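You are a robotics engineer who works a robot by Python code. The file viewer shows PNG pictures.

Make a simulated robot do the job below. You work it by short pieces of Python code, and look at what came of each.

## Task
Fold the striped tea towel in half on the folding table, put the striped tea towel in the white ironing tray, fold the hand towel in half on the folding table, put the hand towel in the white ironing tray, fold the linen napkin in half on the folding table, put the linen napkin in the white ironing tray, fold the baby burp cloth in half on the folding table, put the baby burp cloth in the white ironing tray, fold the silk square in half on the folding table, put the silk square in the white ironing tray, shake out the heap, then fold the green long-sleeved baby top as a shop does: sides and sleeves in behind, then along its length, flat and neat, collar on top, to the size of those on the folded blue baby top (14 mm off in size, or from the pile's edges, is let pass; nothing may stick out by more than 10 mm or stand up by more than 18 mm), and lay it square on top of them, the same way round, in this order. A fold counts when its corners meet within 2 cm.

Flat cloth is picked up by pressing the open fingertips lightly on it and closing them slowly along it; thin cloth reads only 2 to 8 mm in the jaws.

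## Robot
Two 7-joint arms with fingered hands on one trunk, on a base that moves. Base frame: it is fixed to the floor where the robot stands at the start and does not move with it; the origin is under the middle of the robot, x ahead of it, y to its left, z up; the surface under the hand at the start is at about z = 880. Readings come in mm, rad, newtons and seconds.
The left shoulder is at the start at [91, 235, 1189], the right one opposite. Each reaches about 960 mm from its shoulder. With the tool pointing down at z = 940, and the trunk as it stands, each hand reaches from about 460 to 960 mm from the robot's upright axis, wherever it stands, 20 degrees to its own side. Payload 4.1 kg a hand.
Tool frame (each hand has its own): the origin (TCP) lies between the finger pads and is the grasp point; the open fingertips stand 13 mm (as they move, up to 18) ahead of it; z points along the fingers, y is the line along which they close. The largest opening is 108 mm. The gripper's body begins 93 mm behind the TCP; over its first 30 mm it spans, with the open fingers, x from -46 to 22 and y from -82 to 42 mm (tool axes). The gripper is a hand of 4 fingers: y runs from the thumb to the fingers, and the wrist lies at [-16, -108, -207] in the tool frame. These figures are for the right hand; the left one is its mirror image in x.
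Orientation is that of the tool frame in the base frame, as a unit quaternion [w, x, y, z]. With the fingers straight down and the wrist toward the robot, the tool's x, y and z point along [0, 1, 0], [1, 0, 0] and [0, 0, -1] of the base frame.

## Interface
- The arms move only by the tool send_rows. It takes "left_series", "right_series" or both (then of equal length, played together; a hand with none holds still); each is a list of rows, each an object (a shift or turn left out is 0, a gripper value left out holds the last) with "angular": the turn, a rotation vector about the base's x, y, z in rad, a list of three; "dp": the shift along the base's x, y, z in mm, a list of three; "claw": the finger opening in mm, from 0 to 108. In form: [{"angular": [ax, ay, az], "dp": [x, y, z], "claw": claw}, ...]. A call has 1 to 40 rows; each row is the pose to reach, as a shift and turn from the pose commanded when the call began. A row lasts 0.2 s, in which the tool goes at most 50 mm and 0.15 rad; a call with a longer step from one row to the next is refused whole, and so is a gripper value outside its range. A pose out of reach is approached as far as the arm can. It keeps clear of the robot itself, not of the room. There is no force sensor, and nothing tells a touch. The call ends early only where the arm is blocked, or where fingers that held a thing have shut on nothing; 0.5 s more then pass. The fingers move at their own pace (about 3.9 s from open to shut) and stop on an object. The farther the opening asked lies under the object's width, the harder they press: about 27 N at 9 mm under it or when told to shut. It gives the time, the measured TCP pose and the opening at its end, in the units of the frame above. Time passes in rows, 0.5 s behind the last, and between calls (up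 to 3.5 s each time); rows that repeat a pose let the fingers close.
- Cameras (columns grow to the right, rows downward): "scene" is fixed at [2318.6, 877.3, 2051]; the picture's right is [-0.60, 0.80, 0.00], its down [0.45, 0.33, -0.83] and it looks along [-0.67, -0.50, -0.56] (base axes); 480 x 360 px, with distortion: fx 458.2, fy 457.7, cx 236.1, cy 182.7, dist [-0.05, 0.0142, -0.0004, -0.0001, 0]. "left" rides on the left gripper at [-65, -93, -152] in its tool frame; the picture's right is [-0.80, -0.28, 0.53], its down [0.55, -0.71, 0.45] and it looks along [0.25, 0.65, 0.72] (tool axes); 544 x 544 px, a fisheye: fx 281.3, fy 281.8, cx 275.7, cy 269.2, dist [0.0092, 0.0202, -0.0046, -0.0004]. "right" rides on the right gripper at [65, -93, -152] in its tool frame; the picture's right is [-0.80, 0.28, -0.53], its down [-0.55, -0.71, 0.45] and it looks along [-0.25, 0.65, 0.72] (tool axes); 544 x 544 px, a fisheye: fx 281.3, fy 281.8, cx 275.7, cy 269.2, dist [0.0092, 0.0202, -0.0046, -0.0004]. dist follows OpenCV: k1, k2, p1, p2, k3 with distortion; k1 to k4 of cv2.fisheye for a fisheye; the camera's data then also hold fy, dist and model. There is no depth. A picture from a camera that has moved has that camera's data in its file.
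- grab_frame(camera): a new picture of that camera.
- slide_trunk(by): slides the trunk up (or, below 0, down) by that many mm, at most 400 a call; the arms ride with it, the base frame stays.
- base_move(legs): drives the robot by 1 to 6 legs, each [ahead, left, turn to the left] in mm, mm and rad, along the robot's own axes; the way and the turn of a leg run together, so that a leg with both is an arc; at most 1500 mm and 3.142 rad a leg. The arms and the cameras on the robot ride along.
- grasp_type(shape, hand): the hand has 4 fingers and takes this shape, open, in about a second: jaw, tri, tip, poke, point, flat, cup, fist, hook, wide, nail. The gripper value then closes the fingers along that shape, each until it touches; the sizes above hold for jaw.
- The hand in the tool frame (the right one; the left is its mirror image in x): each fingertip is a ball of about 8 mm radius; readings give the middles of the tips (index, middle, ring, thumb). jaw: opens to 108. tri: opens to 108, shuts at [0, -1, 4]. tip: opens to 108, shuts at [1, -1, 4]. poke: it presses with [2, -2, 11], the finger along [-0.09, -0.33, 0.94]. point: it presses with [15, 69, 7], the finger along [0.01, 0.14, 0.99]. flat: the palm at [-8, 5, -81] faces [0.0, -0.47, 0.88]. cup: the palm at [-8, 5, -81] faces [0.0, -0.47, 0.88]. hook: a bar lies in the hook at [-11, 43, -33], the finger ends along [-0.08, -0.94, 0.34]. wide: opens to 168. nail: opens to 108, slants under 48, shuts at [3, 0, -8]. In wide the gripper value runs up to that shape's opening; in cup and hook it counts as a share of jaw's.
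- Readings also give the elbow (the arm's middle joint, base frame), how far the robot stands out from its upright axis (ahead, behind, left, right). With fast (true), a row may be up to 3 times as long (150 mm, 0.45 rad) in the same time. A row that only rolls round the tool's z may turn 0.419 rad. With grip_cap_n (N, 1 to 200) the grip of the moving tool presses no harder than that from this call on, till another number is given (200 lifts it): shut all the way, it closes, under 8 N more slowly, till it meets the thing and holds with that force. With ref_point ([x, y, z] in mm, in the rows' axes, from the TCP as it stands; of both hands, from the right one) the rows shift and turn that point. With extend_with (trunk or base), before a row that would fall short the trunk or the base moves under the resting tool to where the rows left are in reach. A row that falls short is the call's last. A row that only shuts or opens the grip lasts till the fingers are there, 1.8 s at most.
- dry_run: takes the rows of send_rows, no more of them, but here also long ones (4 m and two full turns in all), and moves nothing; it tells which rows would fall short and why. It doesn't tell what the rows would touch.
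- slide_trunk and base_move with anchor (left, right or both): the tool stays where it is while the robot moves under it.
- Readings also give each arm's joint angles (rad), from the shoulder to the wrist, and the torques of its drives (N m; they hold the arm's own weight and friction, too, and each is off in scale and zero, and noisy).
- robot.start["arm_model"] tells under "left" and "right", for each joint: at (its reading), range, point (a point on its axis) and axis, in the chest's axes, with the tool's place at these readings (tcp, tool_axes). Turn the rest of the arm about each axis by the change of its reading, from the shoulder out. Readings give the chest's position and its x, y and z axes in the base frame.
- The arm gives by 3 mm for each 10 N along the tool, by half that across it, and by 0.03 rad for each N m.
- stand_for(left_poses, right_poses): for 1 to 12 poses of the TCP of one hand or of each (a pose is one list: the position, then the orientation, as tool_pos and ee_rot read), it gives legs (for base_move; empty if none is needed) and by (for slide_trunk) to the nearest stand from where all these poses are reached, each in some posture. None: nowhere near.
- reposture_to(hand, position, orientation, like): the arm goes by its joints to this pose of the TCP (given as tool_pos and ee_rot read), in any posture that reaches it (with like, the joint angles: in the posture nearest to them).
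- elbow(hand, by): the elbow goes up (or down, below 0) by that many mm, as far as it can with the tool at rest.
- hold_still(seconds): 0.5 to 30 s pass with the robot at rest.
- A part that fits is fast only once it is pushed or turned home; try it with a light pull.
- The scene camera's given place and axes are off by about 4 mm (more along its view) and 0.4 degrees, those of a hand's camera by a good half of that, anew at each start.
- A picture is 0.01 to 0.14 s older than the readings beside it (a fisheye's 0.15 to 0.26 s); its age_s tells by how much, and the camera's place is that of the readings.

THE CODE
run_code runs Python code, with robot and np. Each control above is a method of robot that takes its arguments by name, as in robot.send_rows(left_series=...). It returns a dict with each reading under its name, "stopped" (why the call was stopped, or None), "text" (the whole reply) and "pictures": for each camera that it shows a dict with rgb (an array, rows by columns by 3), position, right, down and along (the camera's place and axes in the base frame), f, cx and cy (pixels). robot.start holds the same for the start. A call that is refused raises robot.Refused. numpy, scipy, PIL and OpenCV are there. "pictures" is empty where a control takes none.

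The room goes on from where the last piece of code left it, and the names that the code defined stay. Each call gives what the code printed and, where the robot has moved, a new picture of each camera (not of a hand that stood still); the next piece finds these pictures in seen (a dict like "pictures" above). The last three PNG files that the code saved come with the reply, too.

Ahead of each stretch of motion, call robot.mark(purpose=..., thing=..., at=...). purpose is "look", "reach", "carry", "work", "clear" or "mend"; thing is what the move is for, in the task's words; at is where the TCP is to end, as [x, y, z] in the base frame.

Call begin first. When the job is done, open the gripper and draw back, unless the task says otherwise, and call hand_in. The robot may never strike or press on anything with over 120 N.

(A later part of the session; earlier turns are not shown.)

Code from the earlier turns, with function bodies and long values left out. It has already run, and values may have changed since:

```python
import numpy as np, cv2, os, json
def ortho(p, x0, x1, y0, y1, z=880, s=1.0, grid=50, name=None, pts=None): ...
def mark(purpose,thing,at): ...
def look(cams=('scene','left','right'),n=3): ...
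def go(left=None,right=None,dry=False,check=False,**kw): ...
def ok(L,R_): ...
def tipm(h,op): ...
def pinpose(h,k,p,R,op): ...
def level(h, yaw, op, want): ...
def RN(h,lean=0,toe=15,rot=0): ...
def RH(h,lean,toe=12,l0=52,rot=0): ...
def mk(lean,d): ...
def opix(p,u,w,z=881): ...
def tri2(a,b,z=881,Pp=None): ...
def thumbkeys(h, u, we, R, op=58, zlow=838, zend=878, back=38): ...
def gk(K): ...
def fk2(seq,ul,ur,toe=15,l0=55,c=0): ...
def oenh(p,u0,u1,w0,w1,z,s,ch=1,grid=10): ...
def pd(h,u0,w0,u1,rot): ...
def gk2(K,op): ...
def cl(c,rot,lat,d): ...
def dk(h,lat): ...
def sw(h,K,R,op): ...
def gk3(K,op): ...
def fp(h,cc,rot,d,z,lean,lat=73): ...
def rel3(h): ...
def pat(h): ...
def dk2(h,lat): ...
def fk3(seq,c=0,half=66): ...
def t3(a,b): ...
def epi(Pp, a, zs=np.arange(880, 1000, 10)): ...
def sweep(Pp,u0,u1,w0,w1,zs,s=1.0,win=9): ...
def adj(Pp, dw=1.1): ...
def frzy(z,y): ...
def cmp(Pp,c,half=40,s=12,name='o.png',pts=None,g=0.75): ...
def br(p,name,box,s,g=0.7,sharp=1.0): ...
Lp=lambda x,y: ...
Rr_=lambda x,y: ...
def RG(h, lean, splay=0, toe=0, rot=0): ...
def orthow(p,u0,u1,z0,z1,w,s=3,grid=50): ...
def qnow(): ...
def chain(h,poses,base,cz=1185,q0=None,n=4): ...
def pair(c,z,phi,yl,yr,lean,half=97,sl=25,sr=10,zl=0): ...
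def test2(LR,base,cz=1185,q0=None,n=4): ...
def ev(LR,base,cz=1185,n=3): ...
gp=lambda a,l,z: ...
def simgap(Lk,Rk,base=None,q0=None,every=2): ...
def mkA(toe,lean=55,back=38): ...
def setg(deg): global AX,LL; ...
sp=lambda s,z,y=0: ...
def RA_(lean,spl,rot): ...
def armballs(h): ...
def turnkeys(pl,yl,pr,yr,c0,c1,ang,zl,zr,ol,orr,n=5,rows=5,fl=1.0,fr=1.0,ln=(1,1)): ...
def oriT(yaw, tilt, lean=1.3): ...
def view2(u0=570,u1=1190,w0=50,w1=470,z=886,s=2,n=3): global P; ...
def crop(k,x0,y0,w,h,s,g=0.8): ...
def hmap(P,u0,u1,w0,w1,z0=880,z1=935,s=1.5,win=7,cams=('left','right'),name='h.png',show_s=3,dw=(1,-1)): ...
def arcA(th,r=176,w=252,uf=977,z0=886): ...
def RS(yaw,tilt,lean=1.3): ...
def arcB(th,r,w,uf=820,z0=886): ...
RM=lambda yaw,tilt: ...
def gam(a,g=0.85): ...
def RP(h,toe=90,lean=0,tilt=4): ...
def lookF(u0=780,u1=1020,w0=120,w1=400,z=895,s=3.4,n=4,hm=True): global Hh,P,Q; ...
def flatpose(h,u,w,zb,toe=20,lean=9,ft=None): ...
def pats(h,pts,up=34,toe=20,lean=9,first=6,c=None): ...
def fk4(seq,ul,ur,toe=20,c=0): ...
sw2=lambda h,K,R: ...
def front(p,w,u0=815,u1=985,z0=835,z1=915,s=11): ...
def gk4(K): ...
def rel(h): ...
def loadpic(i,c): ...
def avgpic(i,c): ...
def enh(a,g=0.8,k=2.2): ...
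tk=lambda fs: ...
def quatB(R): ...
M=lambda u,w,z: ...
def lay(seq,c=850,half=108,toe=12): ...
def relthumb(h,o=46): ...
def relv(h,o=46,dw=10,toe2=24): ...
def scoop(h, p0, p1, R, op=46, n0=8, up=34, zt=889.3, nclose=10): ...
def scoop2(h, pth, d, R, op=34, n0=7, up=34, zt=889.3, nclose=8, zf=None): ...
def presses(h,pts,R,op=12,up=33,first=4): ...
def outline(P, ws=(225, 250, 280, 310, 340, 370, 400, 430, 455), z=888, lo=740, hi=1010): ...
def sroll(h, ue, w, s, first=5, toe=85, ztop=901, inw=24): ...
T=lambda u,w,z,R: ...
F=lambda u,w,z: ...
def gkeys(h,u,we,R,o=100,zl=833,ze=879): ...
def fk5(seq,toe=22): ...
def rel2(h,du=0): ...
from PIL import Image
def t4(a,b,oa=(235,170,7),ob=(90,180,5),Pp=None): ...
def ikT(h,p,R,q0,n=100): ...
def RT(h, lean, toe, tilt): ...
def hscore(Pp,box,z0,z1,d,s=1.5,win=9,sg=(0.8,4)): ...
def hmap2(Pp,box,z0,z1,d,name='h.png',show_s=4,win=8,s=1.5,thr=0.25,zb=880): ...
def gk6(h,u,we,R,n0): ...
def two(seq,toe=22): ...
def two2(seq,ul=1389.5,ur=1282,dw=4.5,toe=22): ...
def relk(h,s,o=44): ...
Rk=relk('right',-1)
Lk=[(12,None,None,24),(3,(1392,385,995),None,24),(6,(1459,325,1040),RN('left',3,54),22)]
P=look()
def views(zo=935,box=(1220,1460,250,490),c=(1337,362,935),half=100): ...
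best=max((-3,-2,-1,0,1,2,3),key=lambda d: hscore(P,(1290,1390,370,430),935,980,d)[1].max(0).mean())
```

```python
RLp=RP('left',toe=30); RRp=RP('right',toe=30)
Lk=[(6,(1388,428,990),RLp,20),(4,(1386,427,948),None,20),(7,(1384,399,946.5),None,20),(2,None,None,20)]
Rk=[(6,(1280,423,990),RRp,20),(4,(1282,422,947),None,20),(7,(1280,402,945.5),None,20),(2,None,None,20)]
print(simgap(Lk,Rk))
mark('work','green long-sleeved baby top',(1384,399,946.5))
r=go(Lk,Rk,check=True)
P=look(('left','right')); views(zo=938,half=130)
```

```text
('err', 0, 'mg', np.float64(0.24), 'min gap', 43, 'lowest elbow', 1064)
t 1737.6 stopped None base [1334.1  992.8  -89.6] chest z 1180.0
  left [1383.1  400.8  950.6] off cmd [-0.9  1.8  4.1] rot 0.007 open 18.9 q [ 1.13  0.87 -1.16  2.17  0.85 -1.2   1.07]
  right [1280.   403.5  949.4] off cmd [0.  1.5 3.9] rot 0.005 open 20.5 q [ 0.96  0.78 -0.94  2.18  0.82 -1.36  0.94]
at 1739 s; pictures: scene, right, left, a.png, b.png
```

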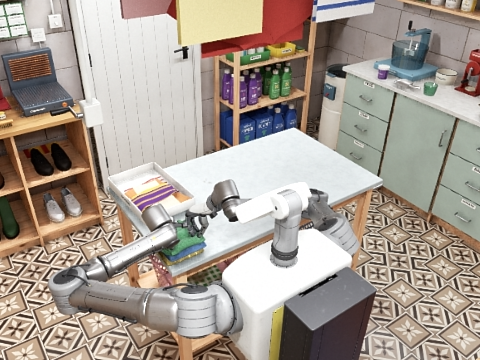

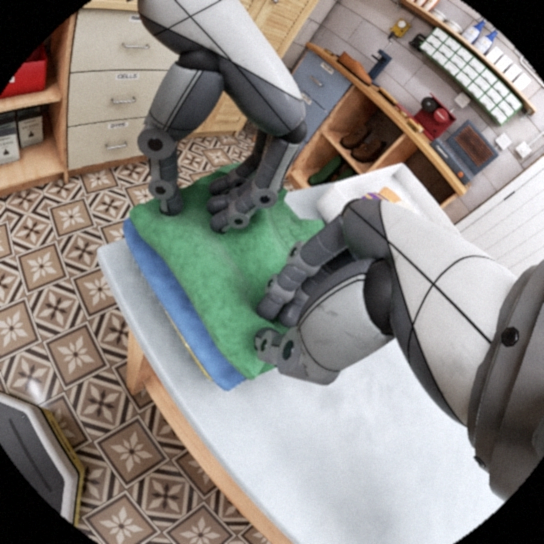

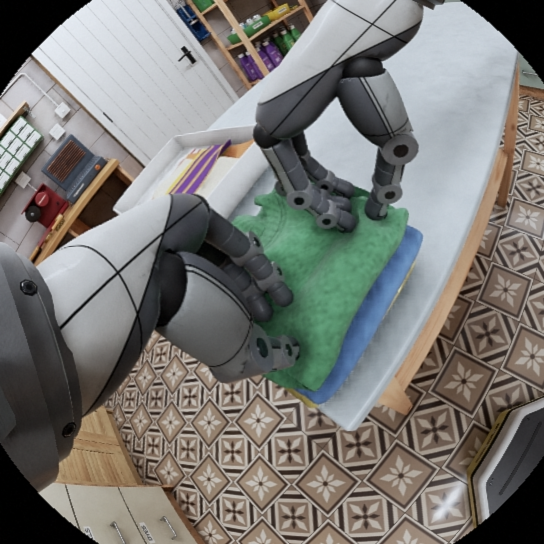

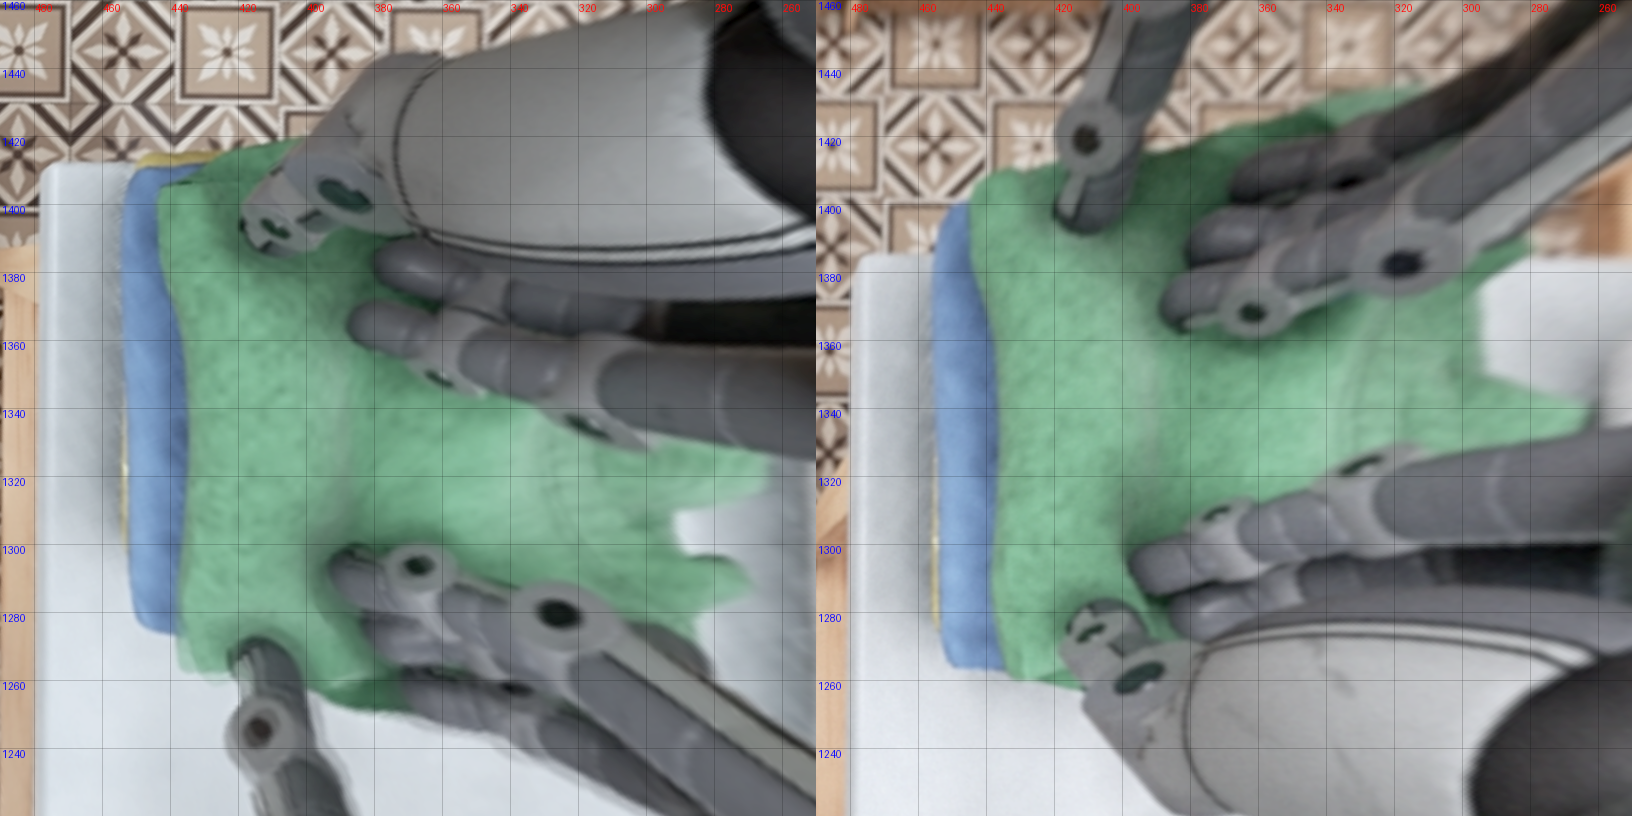

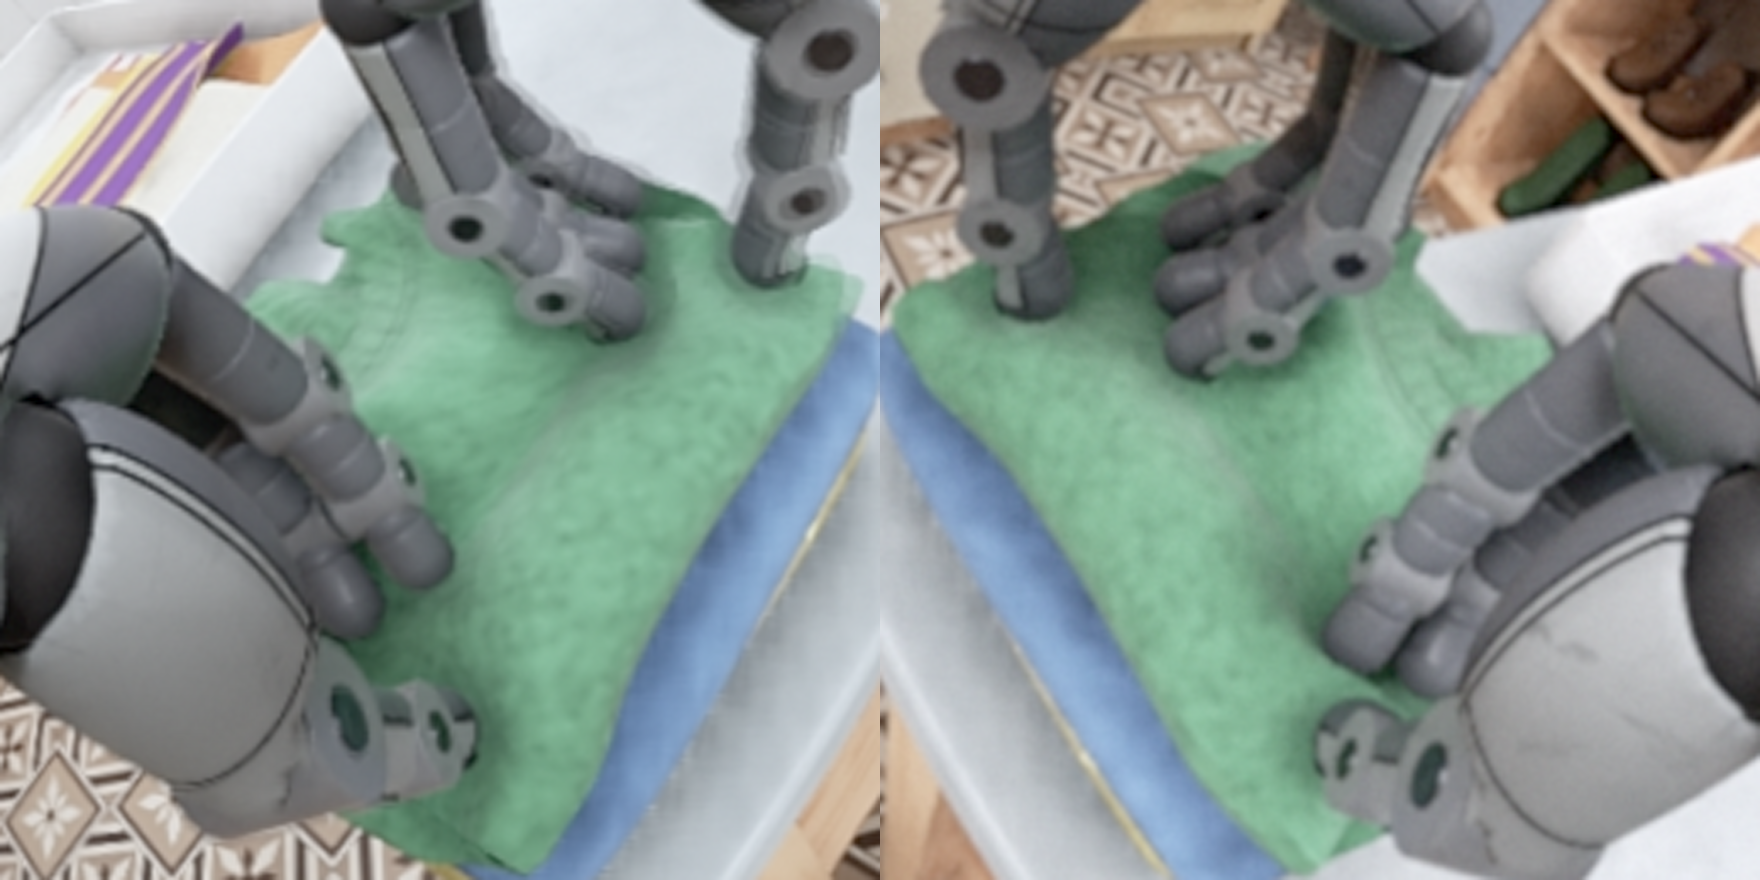

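```python
Lk=[(3,(1387,399,992),None,20),(6,(1459,325,1040),RN('left',3,54),22)]
Rk=[(3,(1277,402,992),None,20),(6,(1215,325,1040),RN('right',3,54),22)]
mark('clear','green long-sleeved baby top',(1459,325,1040))
r=go(Lk,Rk,check=True)
P=look(); PQ2=P; views(zo=936)
best=max((-3,-2,-1,0,1,2,3),key=lambda d: hscore(P,(1290,1390,370,425),935,980,d)[1].max(0).mean()); print(best)
Hh,Qq=hmap2(P,(1240,1440,265,470),920,985,best,zb=926)
```

```text
t 1740.8 stopped None base [1334.2  992.9  -89.6] chest z 1180.3
  left [1458.6  324.3 1040.5] off cmd [-0.4 -0.7  0.5] rot 0.009 open 21.6 q [ 1.27  1.03 -1.03  1.91  1.47 -1.    0.21]
  right [1215.3  324.7 1040.2] off cmd [ 0.3 -0.3  0.2] rot 0.006 open 23.1 q [ 1.11  0.93 -0.78  1.91  1.36 -1.2   0.2 ]
1
at 1741 s; pictures: scene, right, left, a.png, b.png, h.png
```

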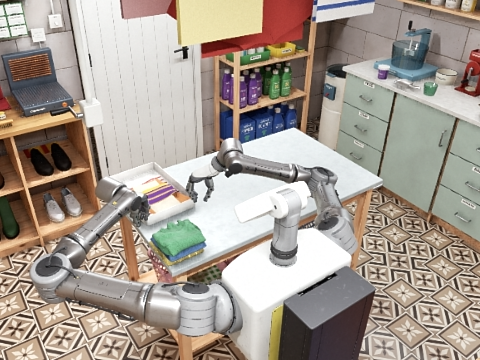

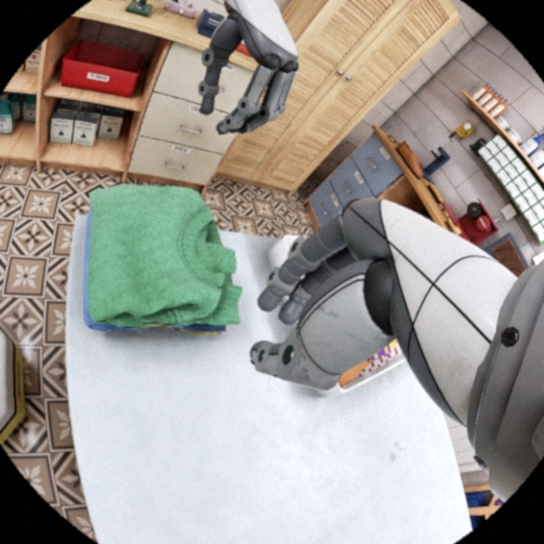

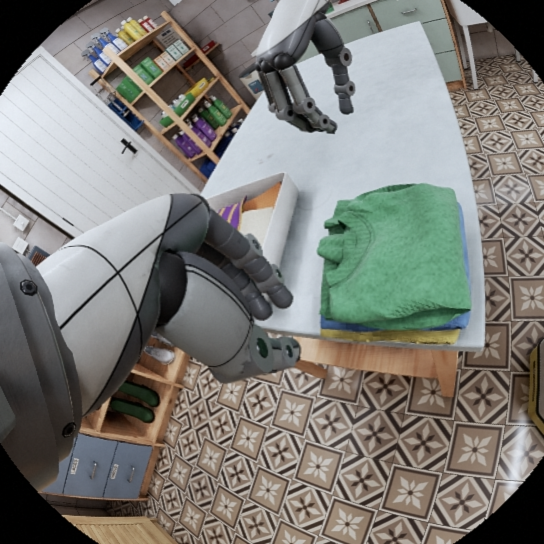

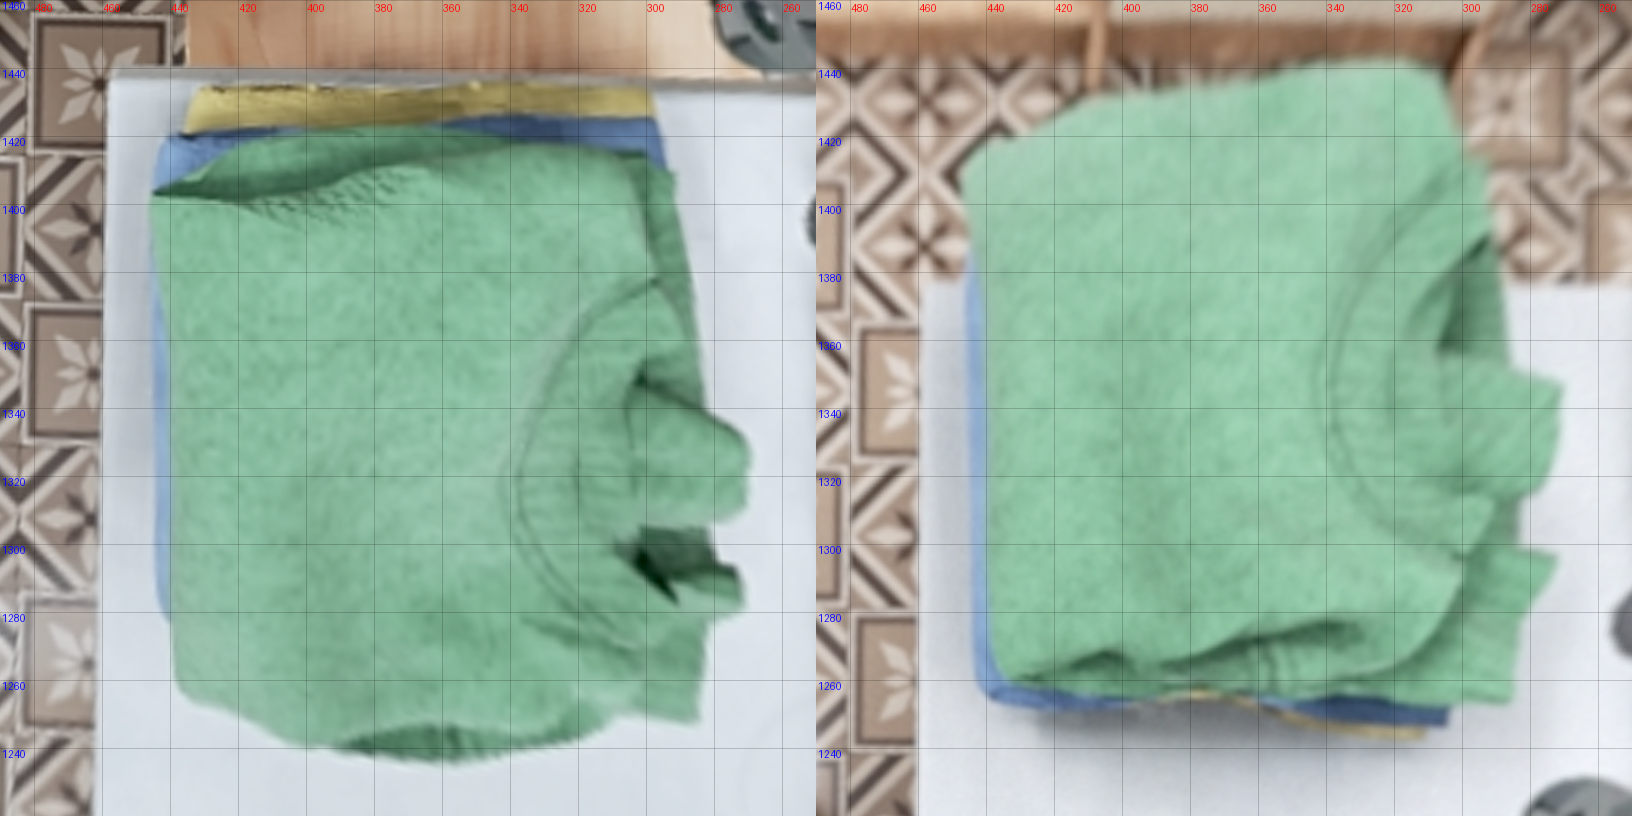

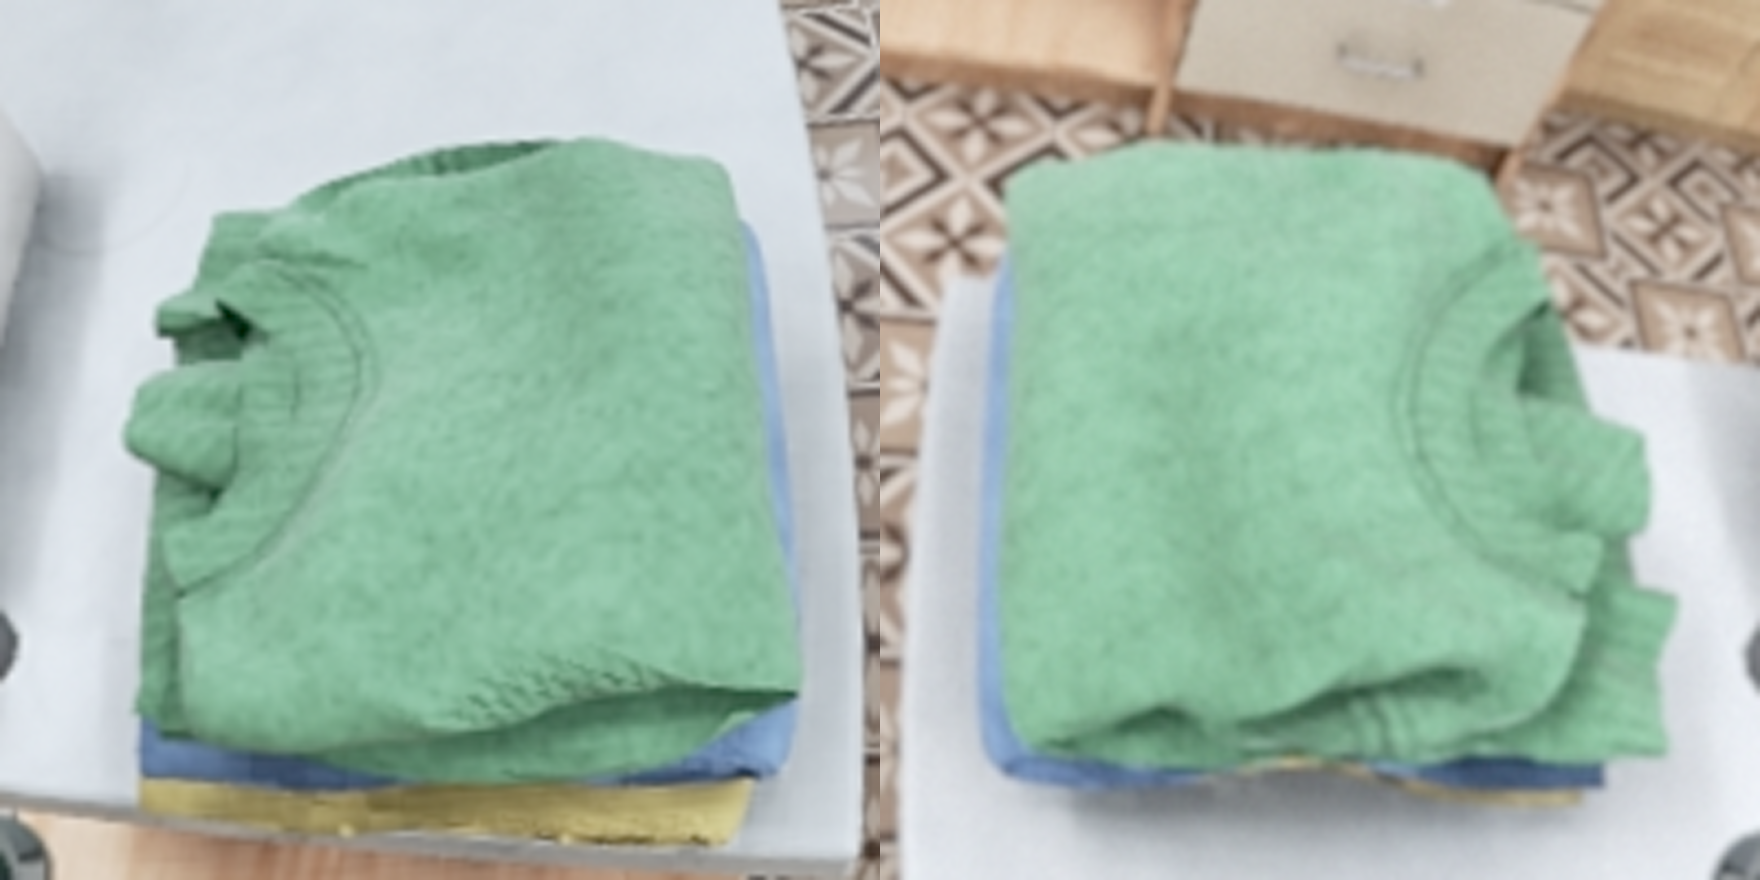

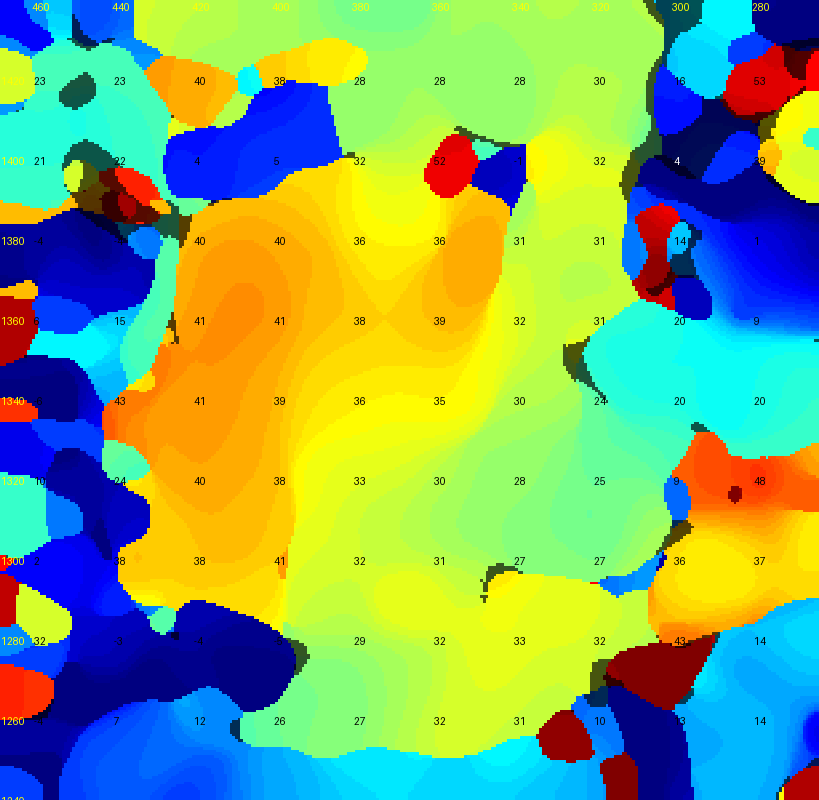

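```python
P=look(('left','right'),n=6); PQ2=P
cmp(P,(1330,290,938),half=62,s=7.1,name='b.png',g=0.7)
a=gam(ortho(P['left'],1240,1430,255,345,936,6,grid=10),0.75); b=gam(ortho(P['right'],1240,1430,255,345,936,6,grid=10),0.75)
Image.fromarray(np.hstack([a,b])).save('a.png')
```

```text
at 1741 s; pictures: b.png, a.png
```

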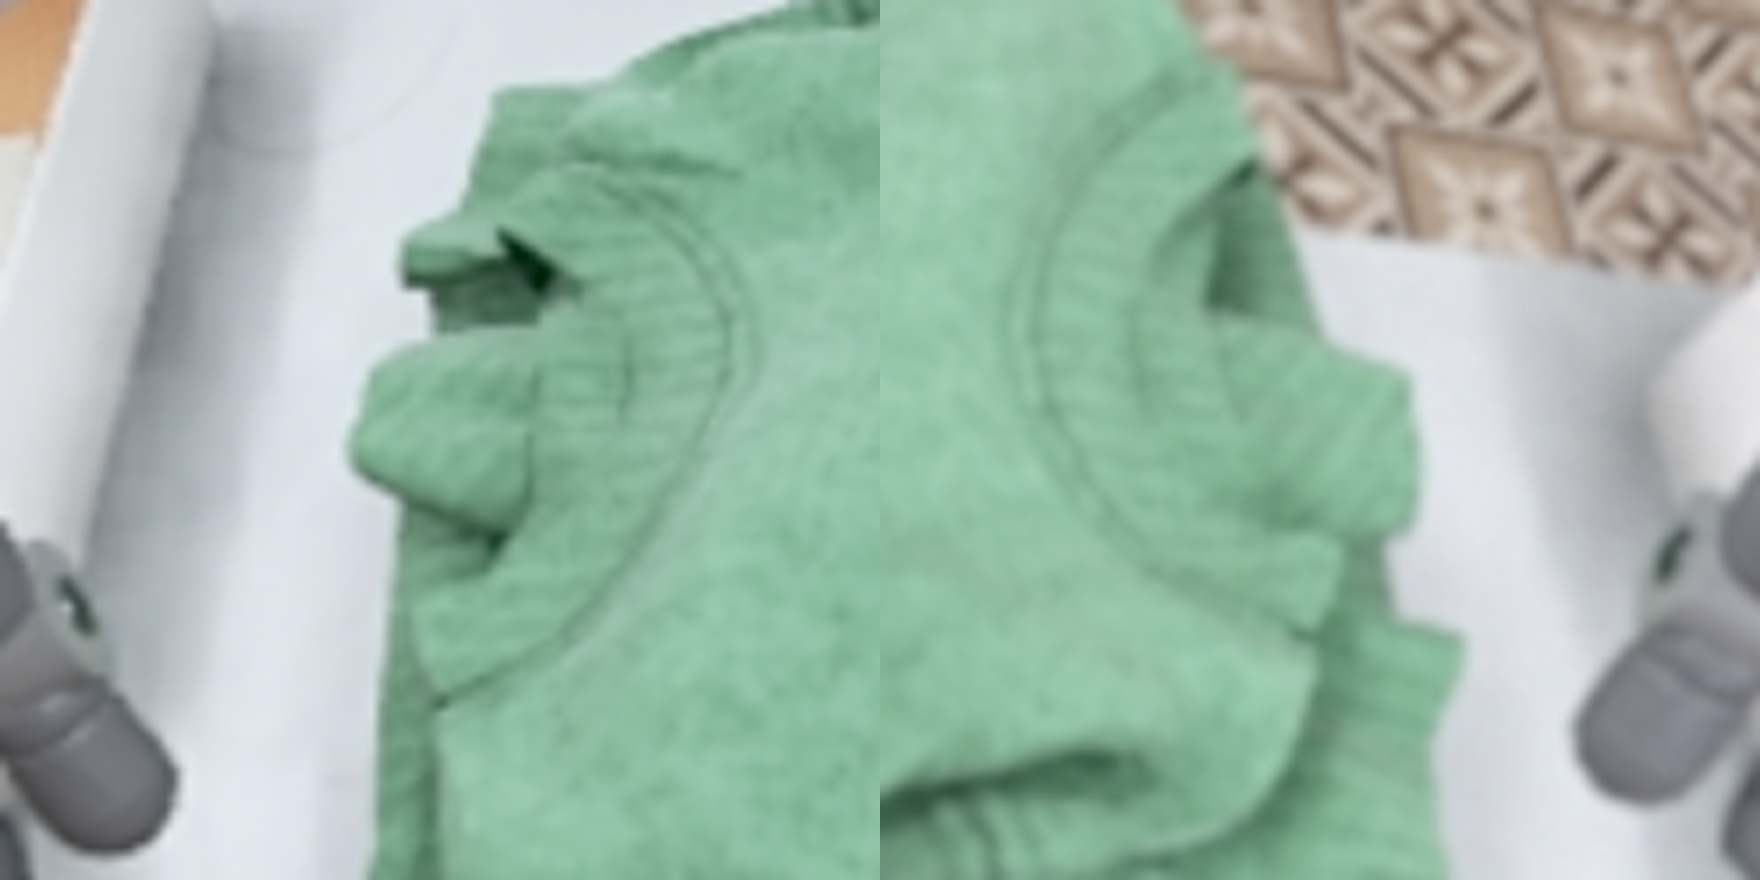

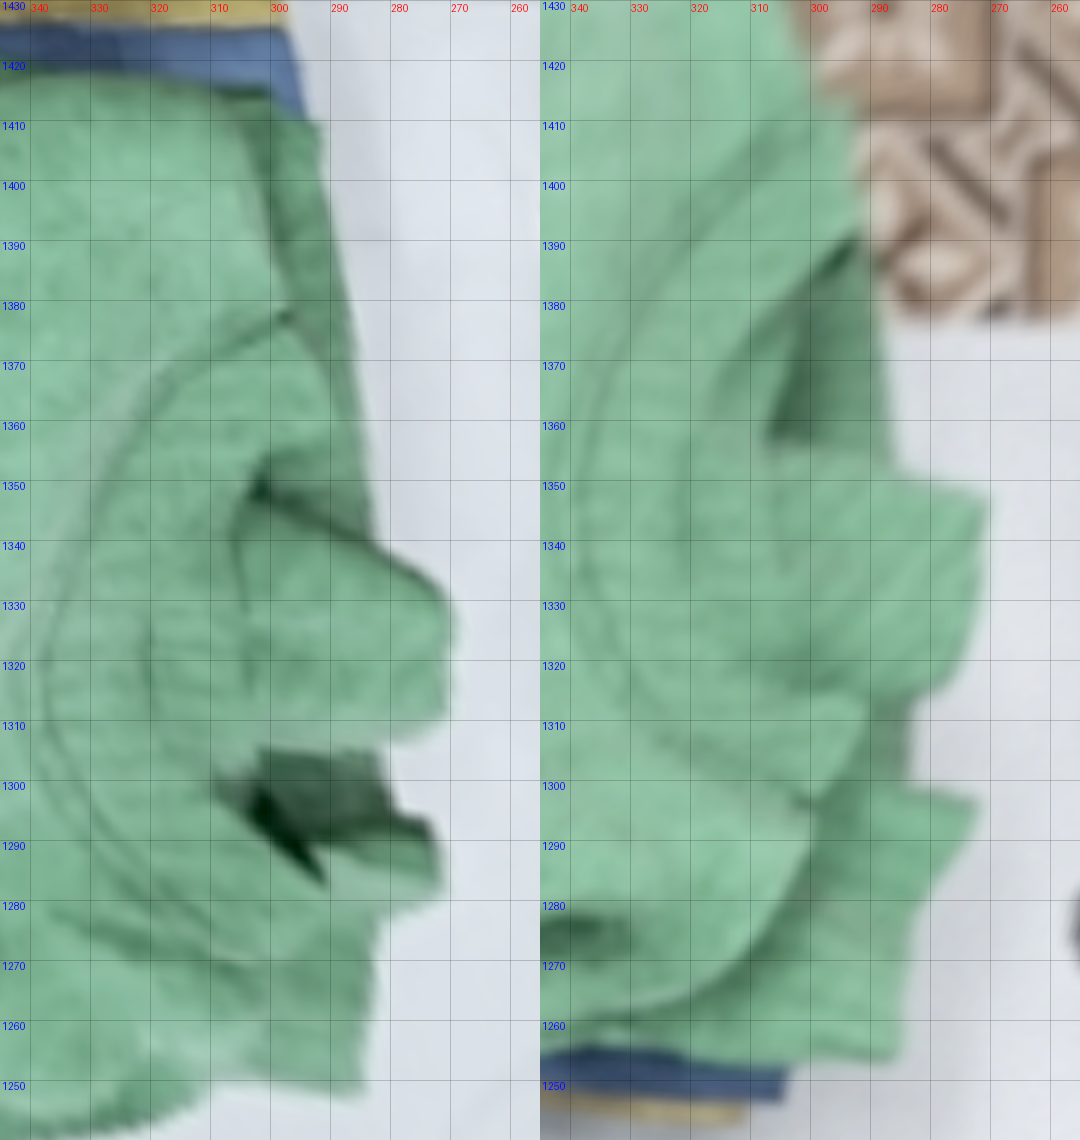

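```python
for n,a,b in (('cuff B corner',(350,455),(1408,372)),('cuff A',(372,362),(1412,525)),('flap corner',(405,283),(1465,635)),('flap bend',(403,245),(1455,680)),('neckA inner',(500,232),(1340,540)),('neckB inner',(412,600),(1258,160))): print(n,t3(a,b))
cmp(P,(1337,362,935),half=100,s=4.4,name='b.png',g=0.7)
for n,a,b in (('A hem',(215,215),(1667,752)),('B hem',(137,710),(1535,255)),('B crease',(797,692),(1008,182)),('A crease',(725,168),(1020,742)),('A armhole',(455,143),(1380,752))): print(n,t3(a,b))
```

```text
cuff B corner (array([1338. ,  279. ,  949.1]), 0.1)
cuff A (array([1314.4,  276.9,  941.3]), 2.6)
flap corner (array([1294.5,  274.7,  939.4]), 0.9)
flap bend (array([1287.1,  275.9,  939.8]), 1.7)
neckA inner (array([1301.4,  302.9,  956.9]), 0.2)
neckB inner (array([1371.7,  303.1,  958.4]), 1.4)
A hem (array([1252.4,  288. ,  940.6]), 0.4)
B hem (array([1408.6,  293. ,  935.7]), 0.8)
B crease (array([1404.6,  445.7,  941. ]), 1.0)
A crease (array([1260.3,  436.5,  938.1]), 1.3)
A armhole (array([1251.5,  364.3,  952.8]), 1.6)
at 1741 s; pictures: b.png
```

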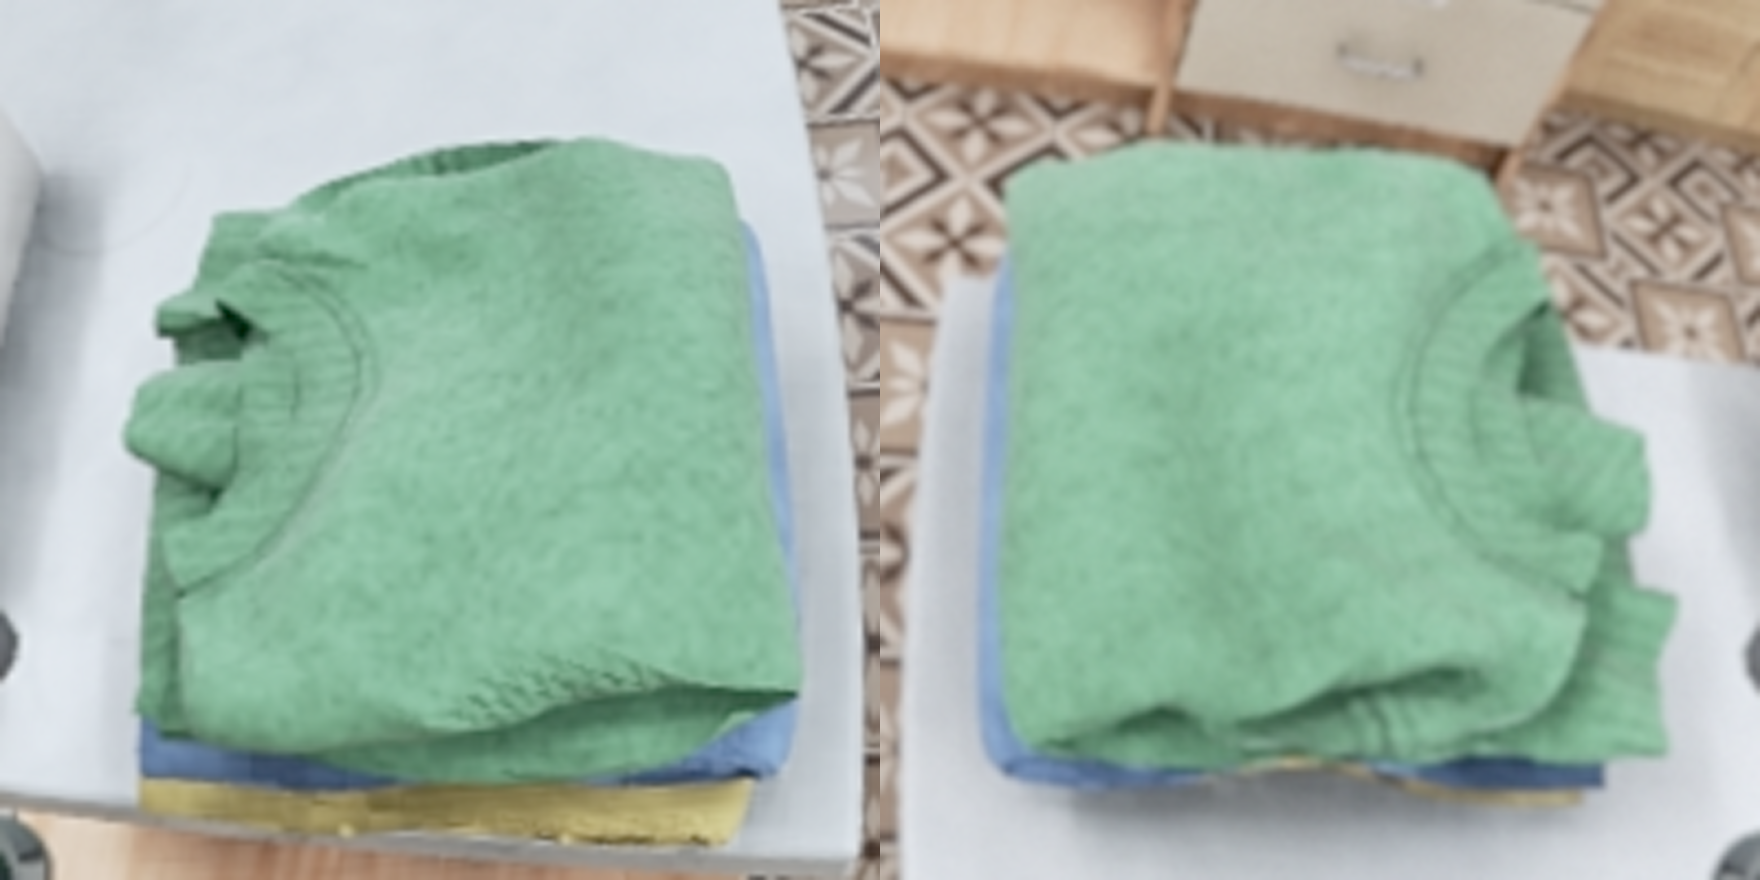

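```python
Rt=RP('right',toe=6,lean=-20); o=84
T=lambda p: pinpose('right',1,p,Rt,o)
Rk=[(9,T((1308,250,985)),Rt,o),(4,T((1310,255,943)),None,o),(6,T((1310,287,943.5)),None,o),(2,None,None,o)]
print(np.round(Rk[2][1]+tipm('right',o)@Rt.T,1).tolist(),simgap(None,Rk))
mark('work','green long-sleeved baby top',Rk[2][1])
r=go(None,Rk,check=True)
P=look(('left','right'))
cmp(P,(1325,300,940),half=70,s=6.3,name='b.png',g=0.7)
```

```text
[[1328.8, 289.3, 945.0], [1310.0, 287.0, 943.5], [1292.0, 284.2, 946.1], [1304.9, 379.7, 979.5]] ('err', 0, 'mg', np.float64(0.5), 'min gap', 35, 'lowest elbow', 1138)
t 1745.2 stopped None base [1334.1  992.8  -89.6] chest z 1179.4
  left [1459.   325.2 1040.2] off cmd [0.  0.2 0.2] rot 0.008 open 21.6 q [ 1.27  1.03 -1.03  1.91  1.46 -1.    0.22]
  right [1315.1  333.3  964.8] off cmd [ 0.2  0.2 -0.2] rot 0.004 open 84.5 q [ 1.26  0.58 -1.02  1.71  1.13 -1.6   1.2 ]
at 1745 s; pictures: scene, right, b.png
```

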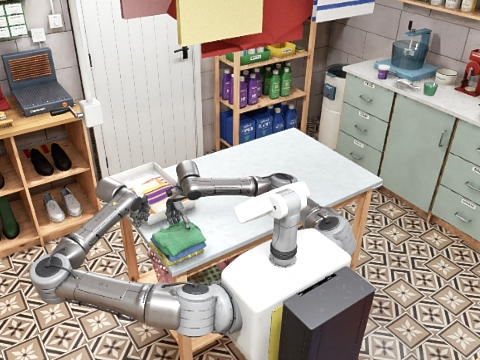

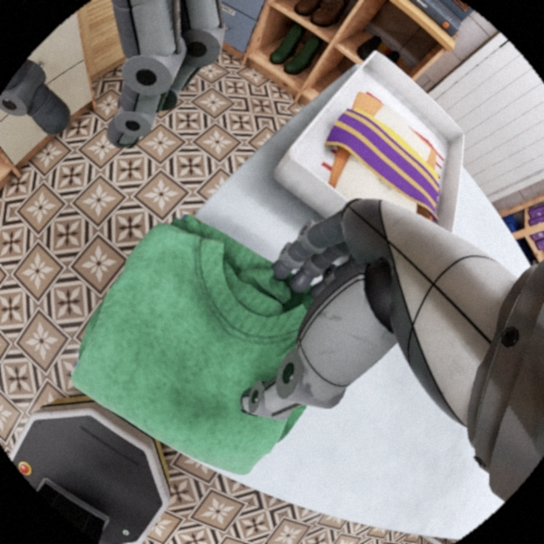

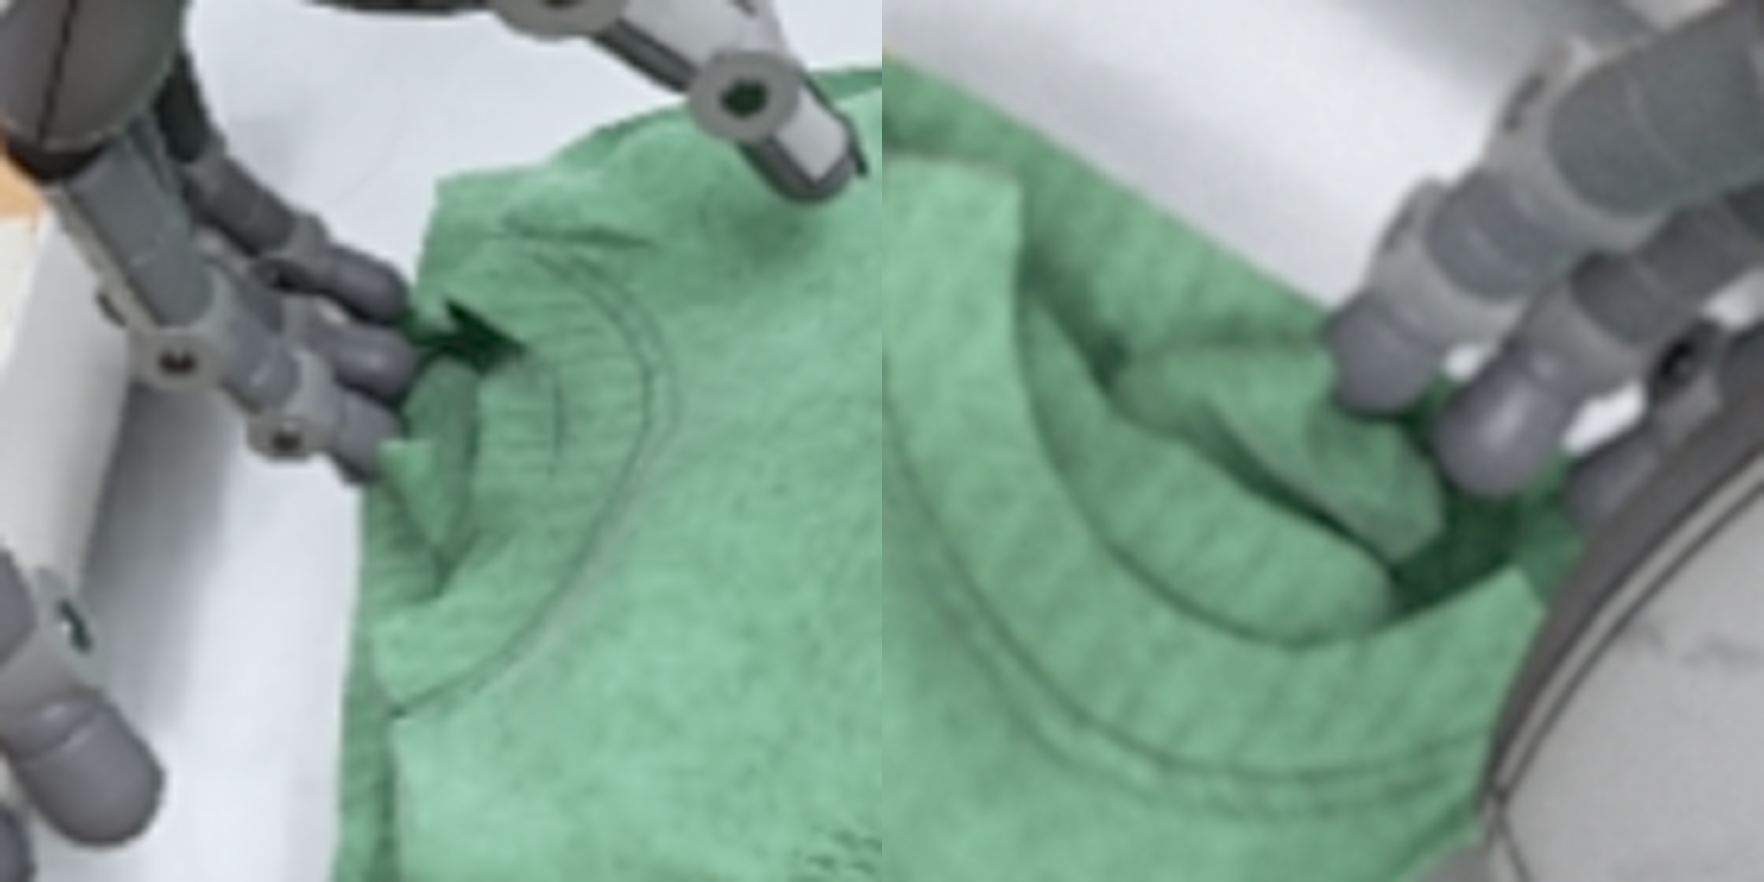

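```python
Rk=[(3,T((1310,294,943)),None,o),(1,None,None,o),(3,T((1309,268,948)),None,o),(3,T((1302,255,990)),None,o-8),(7,(1215,325,1040),RN('right',3,54),40)]
print(simgap(None,Rk))
r=go(None,Rk,check=True)
P=look(n=5); PQ3=P; views(zo=936)
a=gam(ortho(P['left'],1240,1430,255,345,936,5,grid=10),0.75); b=gam(ortho(P['right'],1240,1430,255,345,936,5,grid=10),0.75)
Image.fromarray(np.hstack([a,b])).save('c.png')
```

```text
('err', 0, 'mg', np.float64(0.51), 'min gap', 44, 'lowest elbow', 1154)
t 1749.1 stopped None base [1334.2  992.9  -89.6] chest z 1179.1
  left [1458.2  325.2 1040.3] off cmd [-0.8  0.2  0.3] rot 0.006 open 21.6 q [ 1.27  1.03 -1.03  1.91  1.47 -1.    0.22]
  right [1214.8  324.4 1040.3] off cmd [-0.2 -0.6  0.3] rot 0.004 open 40.5 q [ 1.11  0.92 -0.77  1.91  1.36 -1.2   0.2 ]
at 1749 s; pictures: scene, right, a.png, b.png, c.png
```

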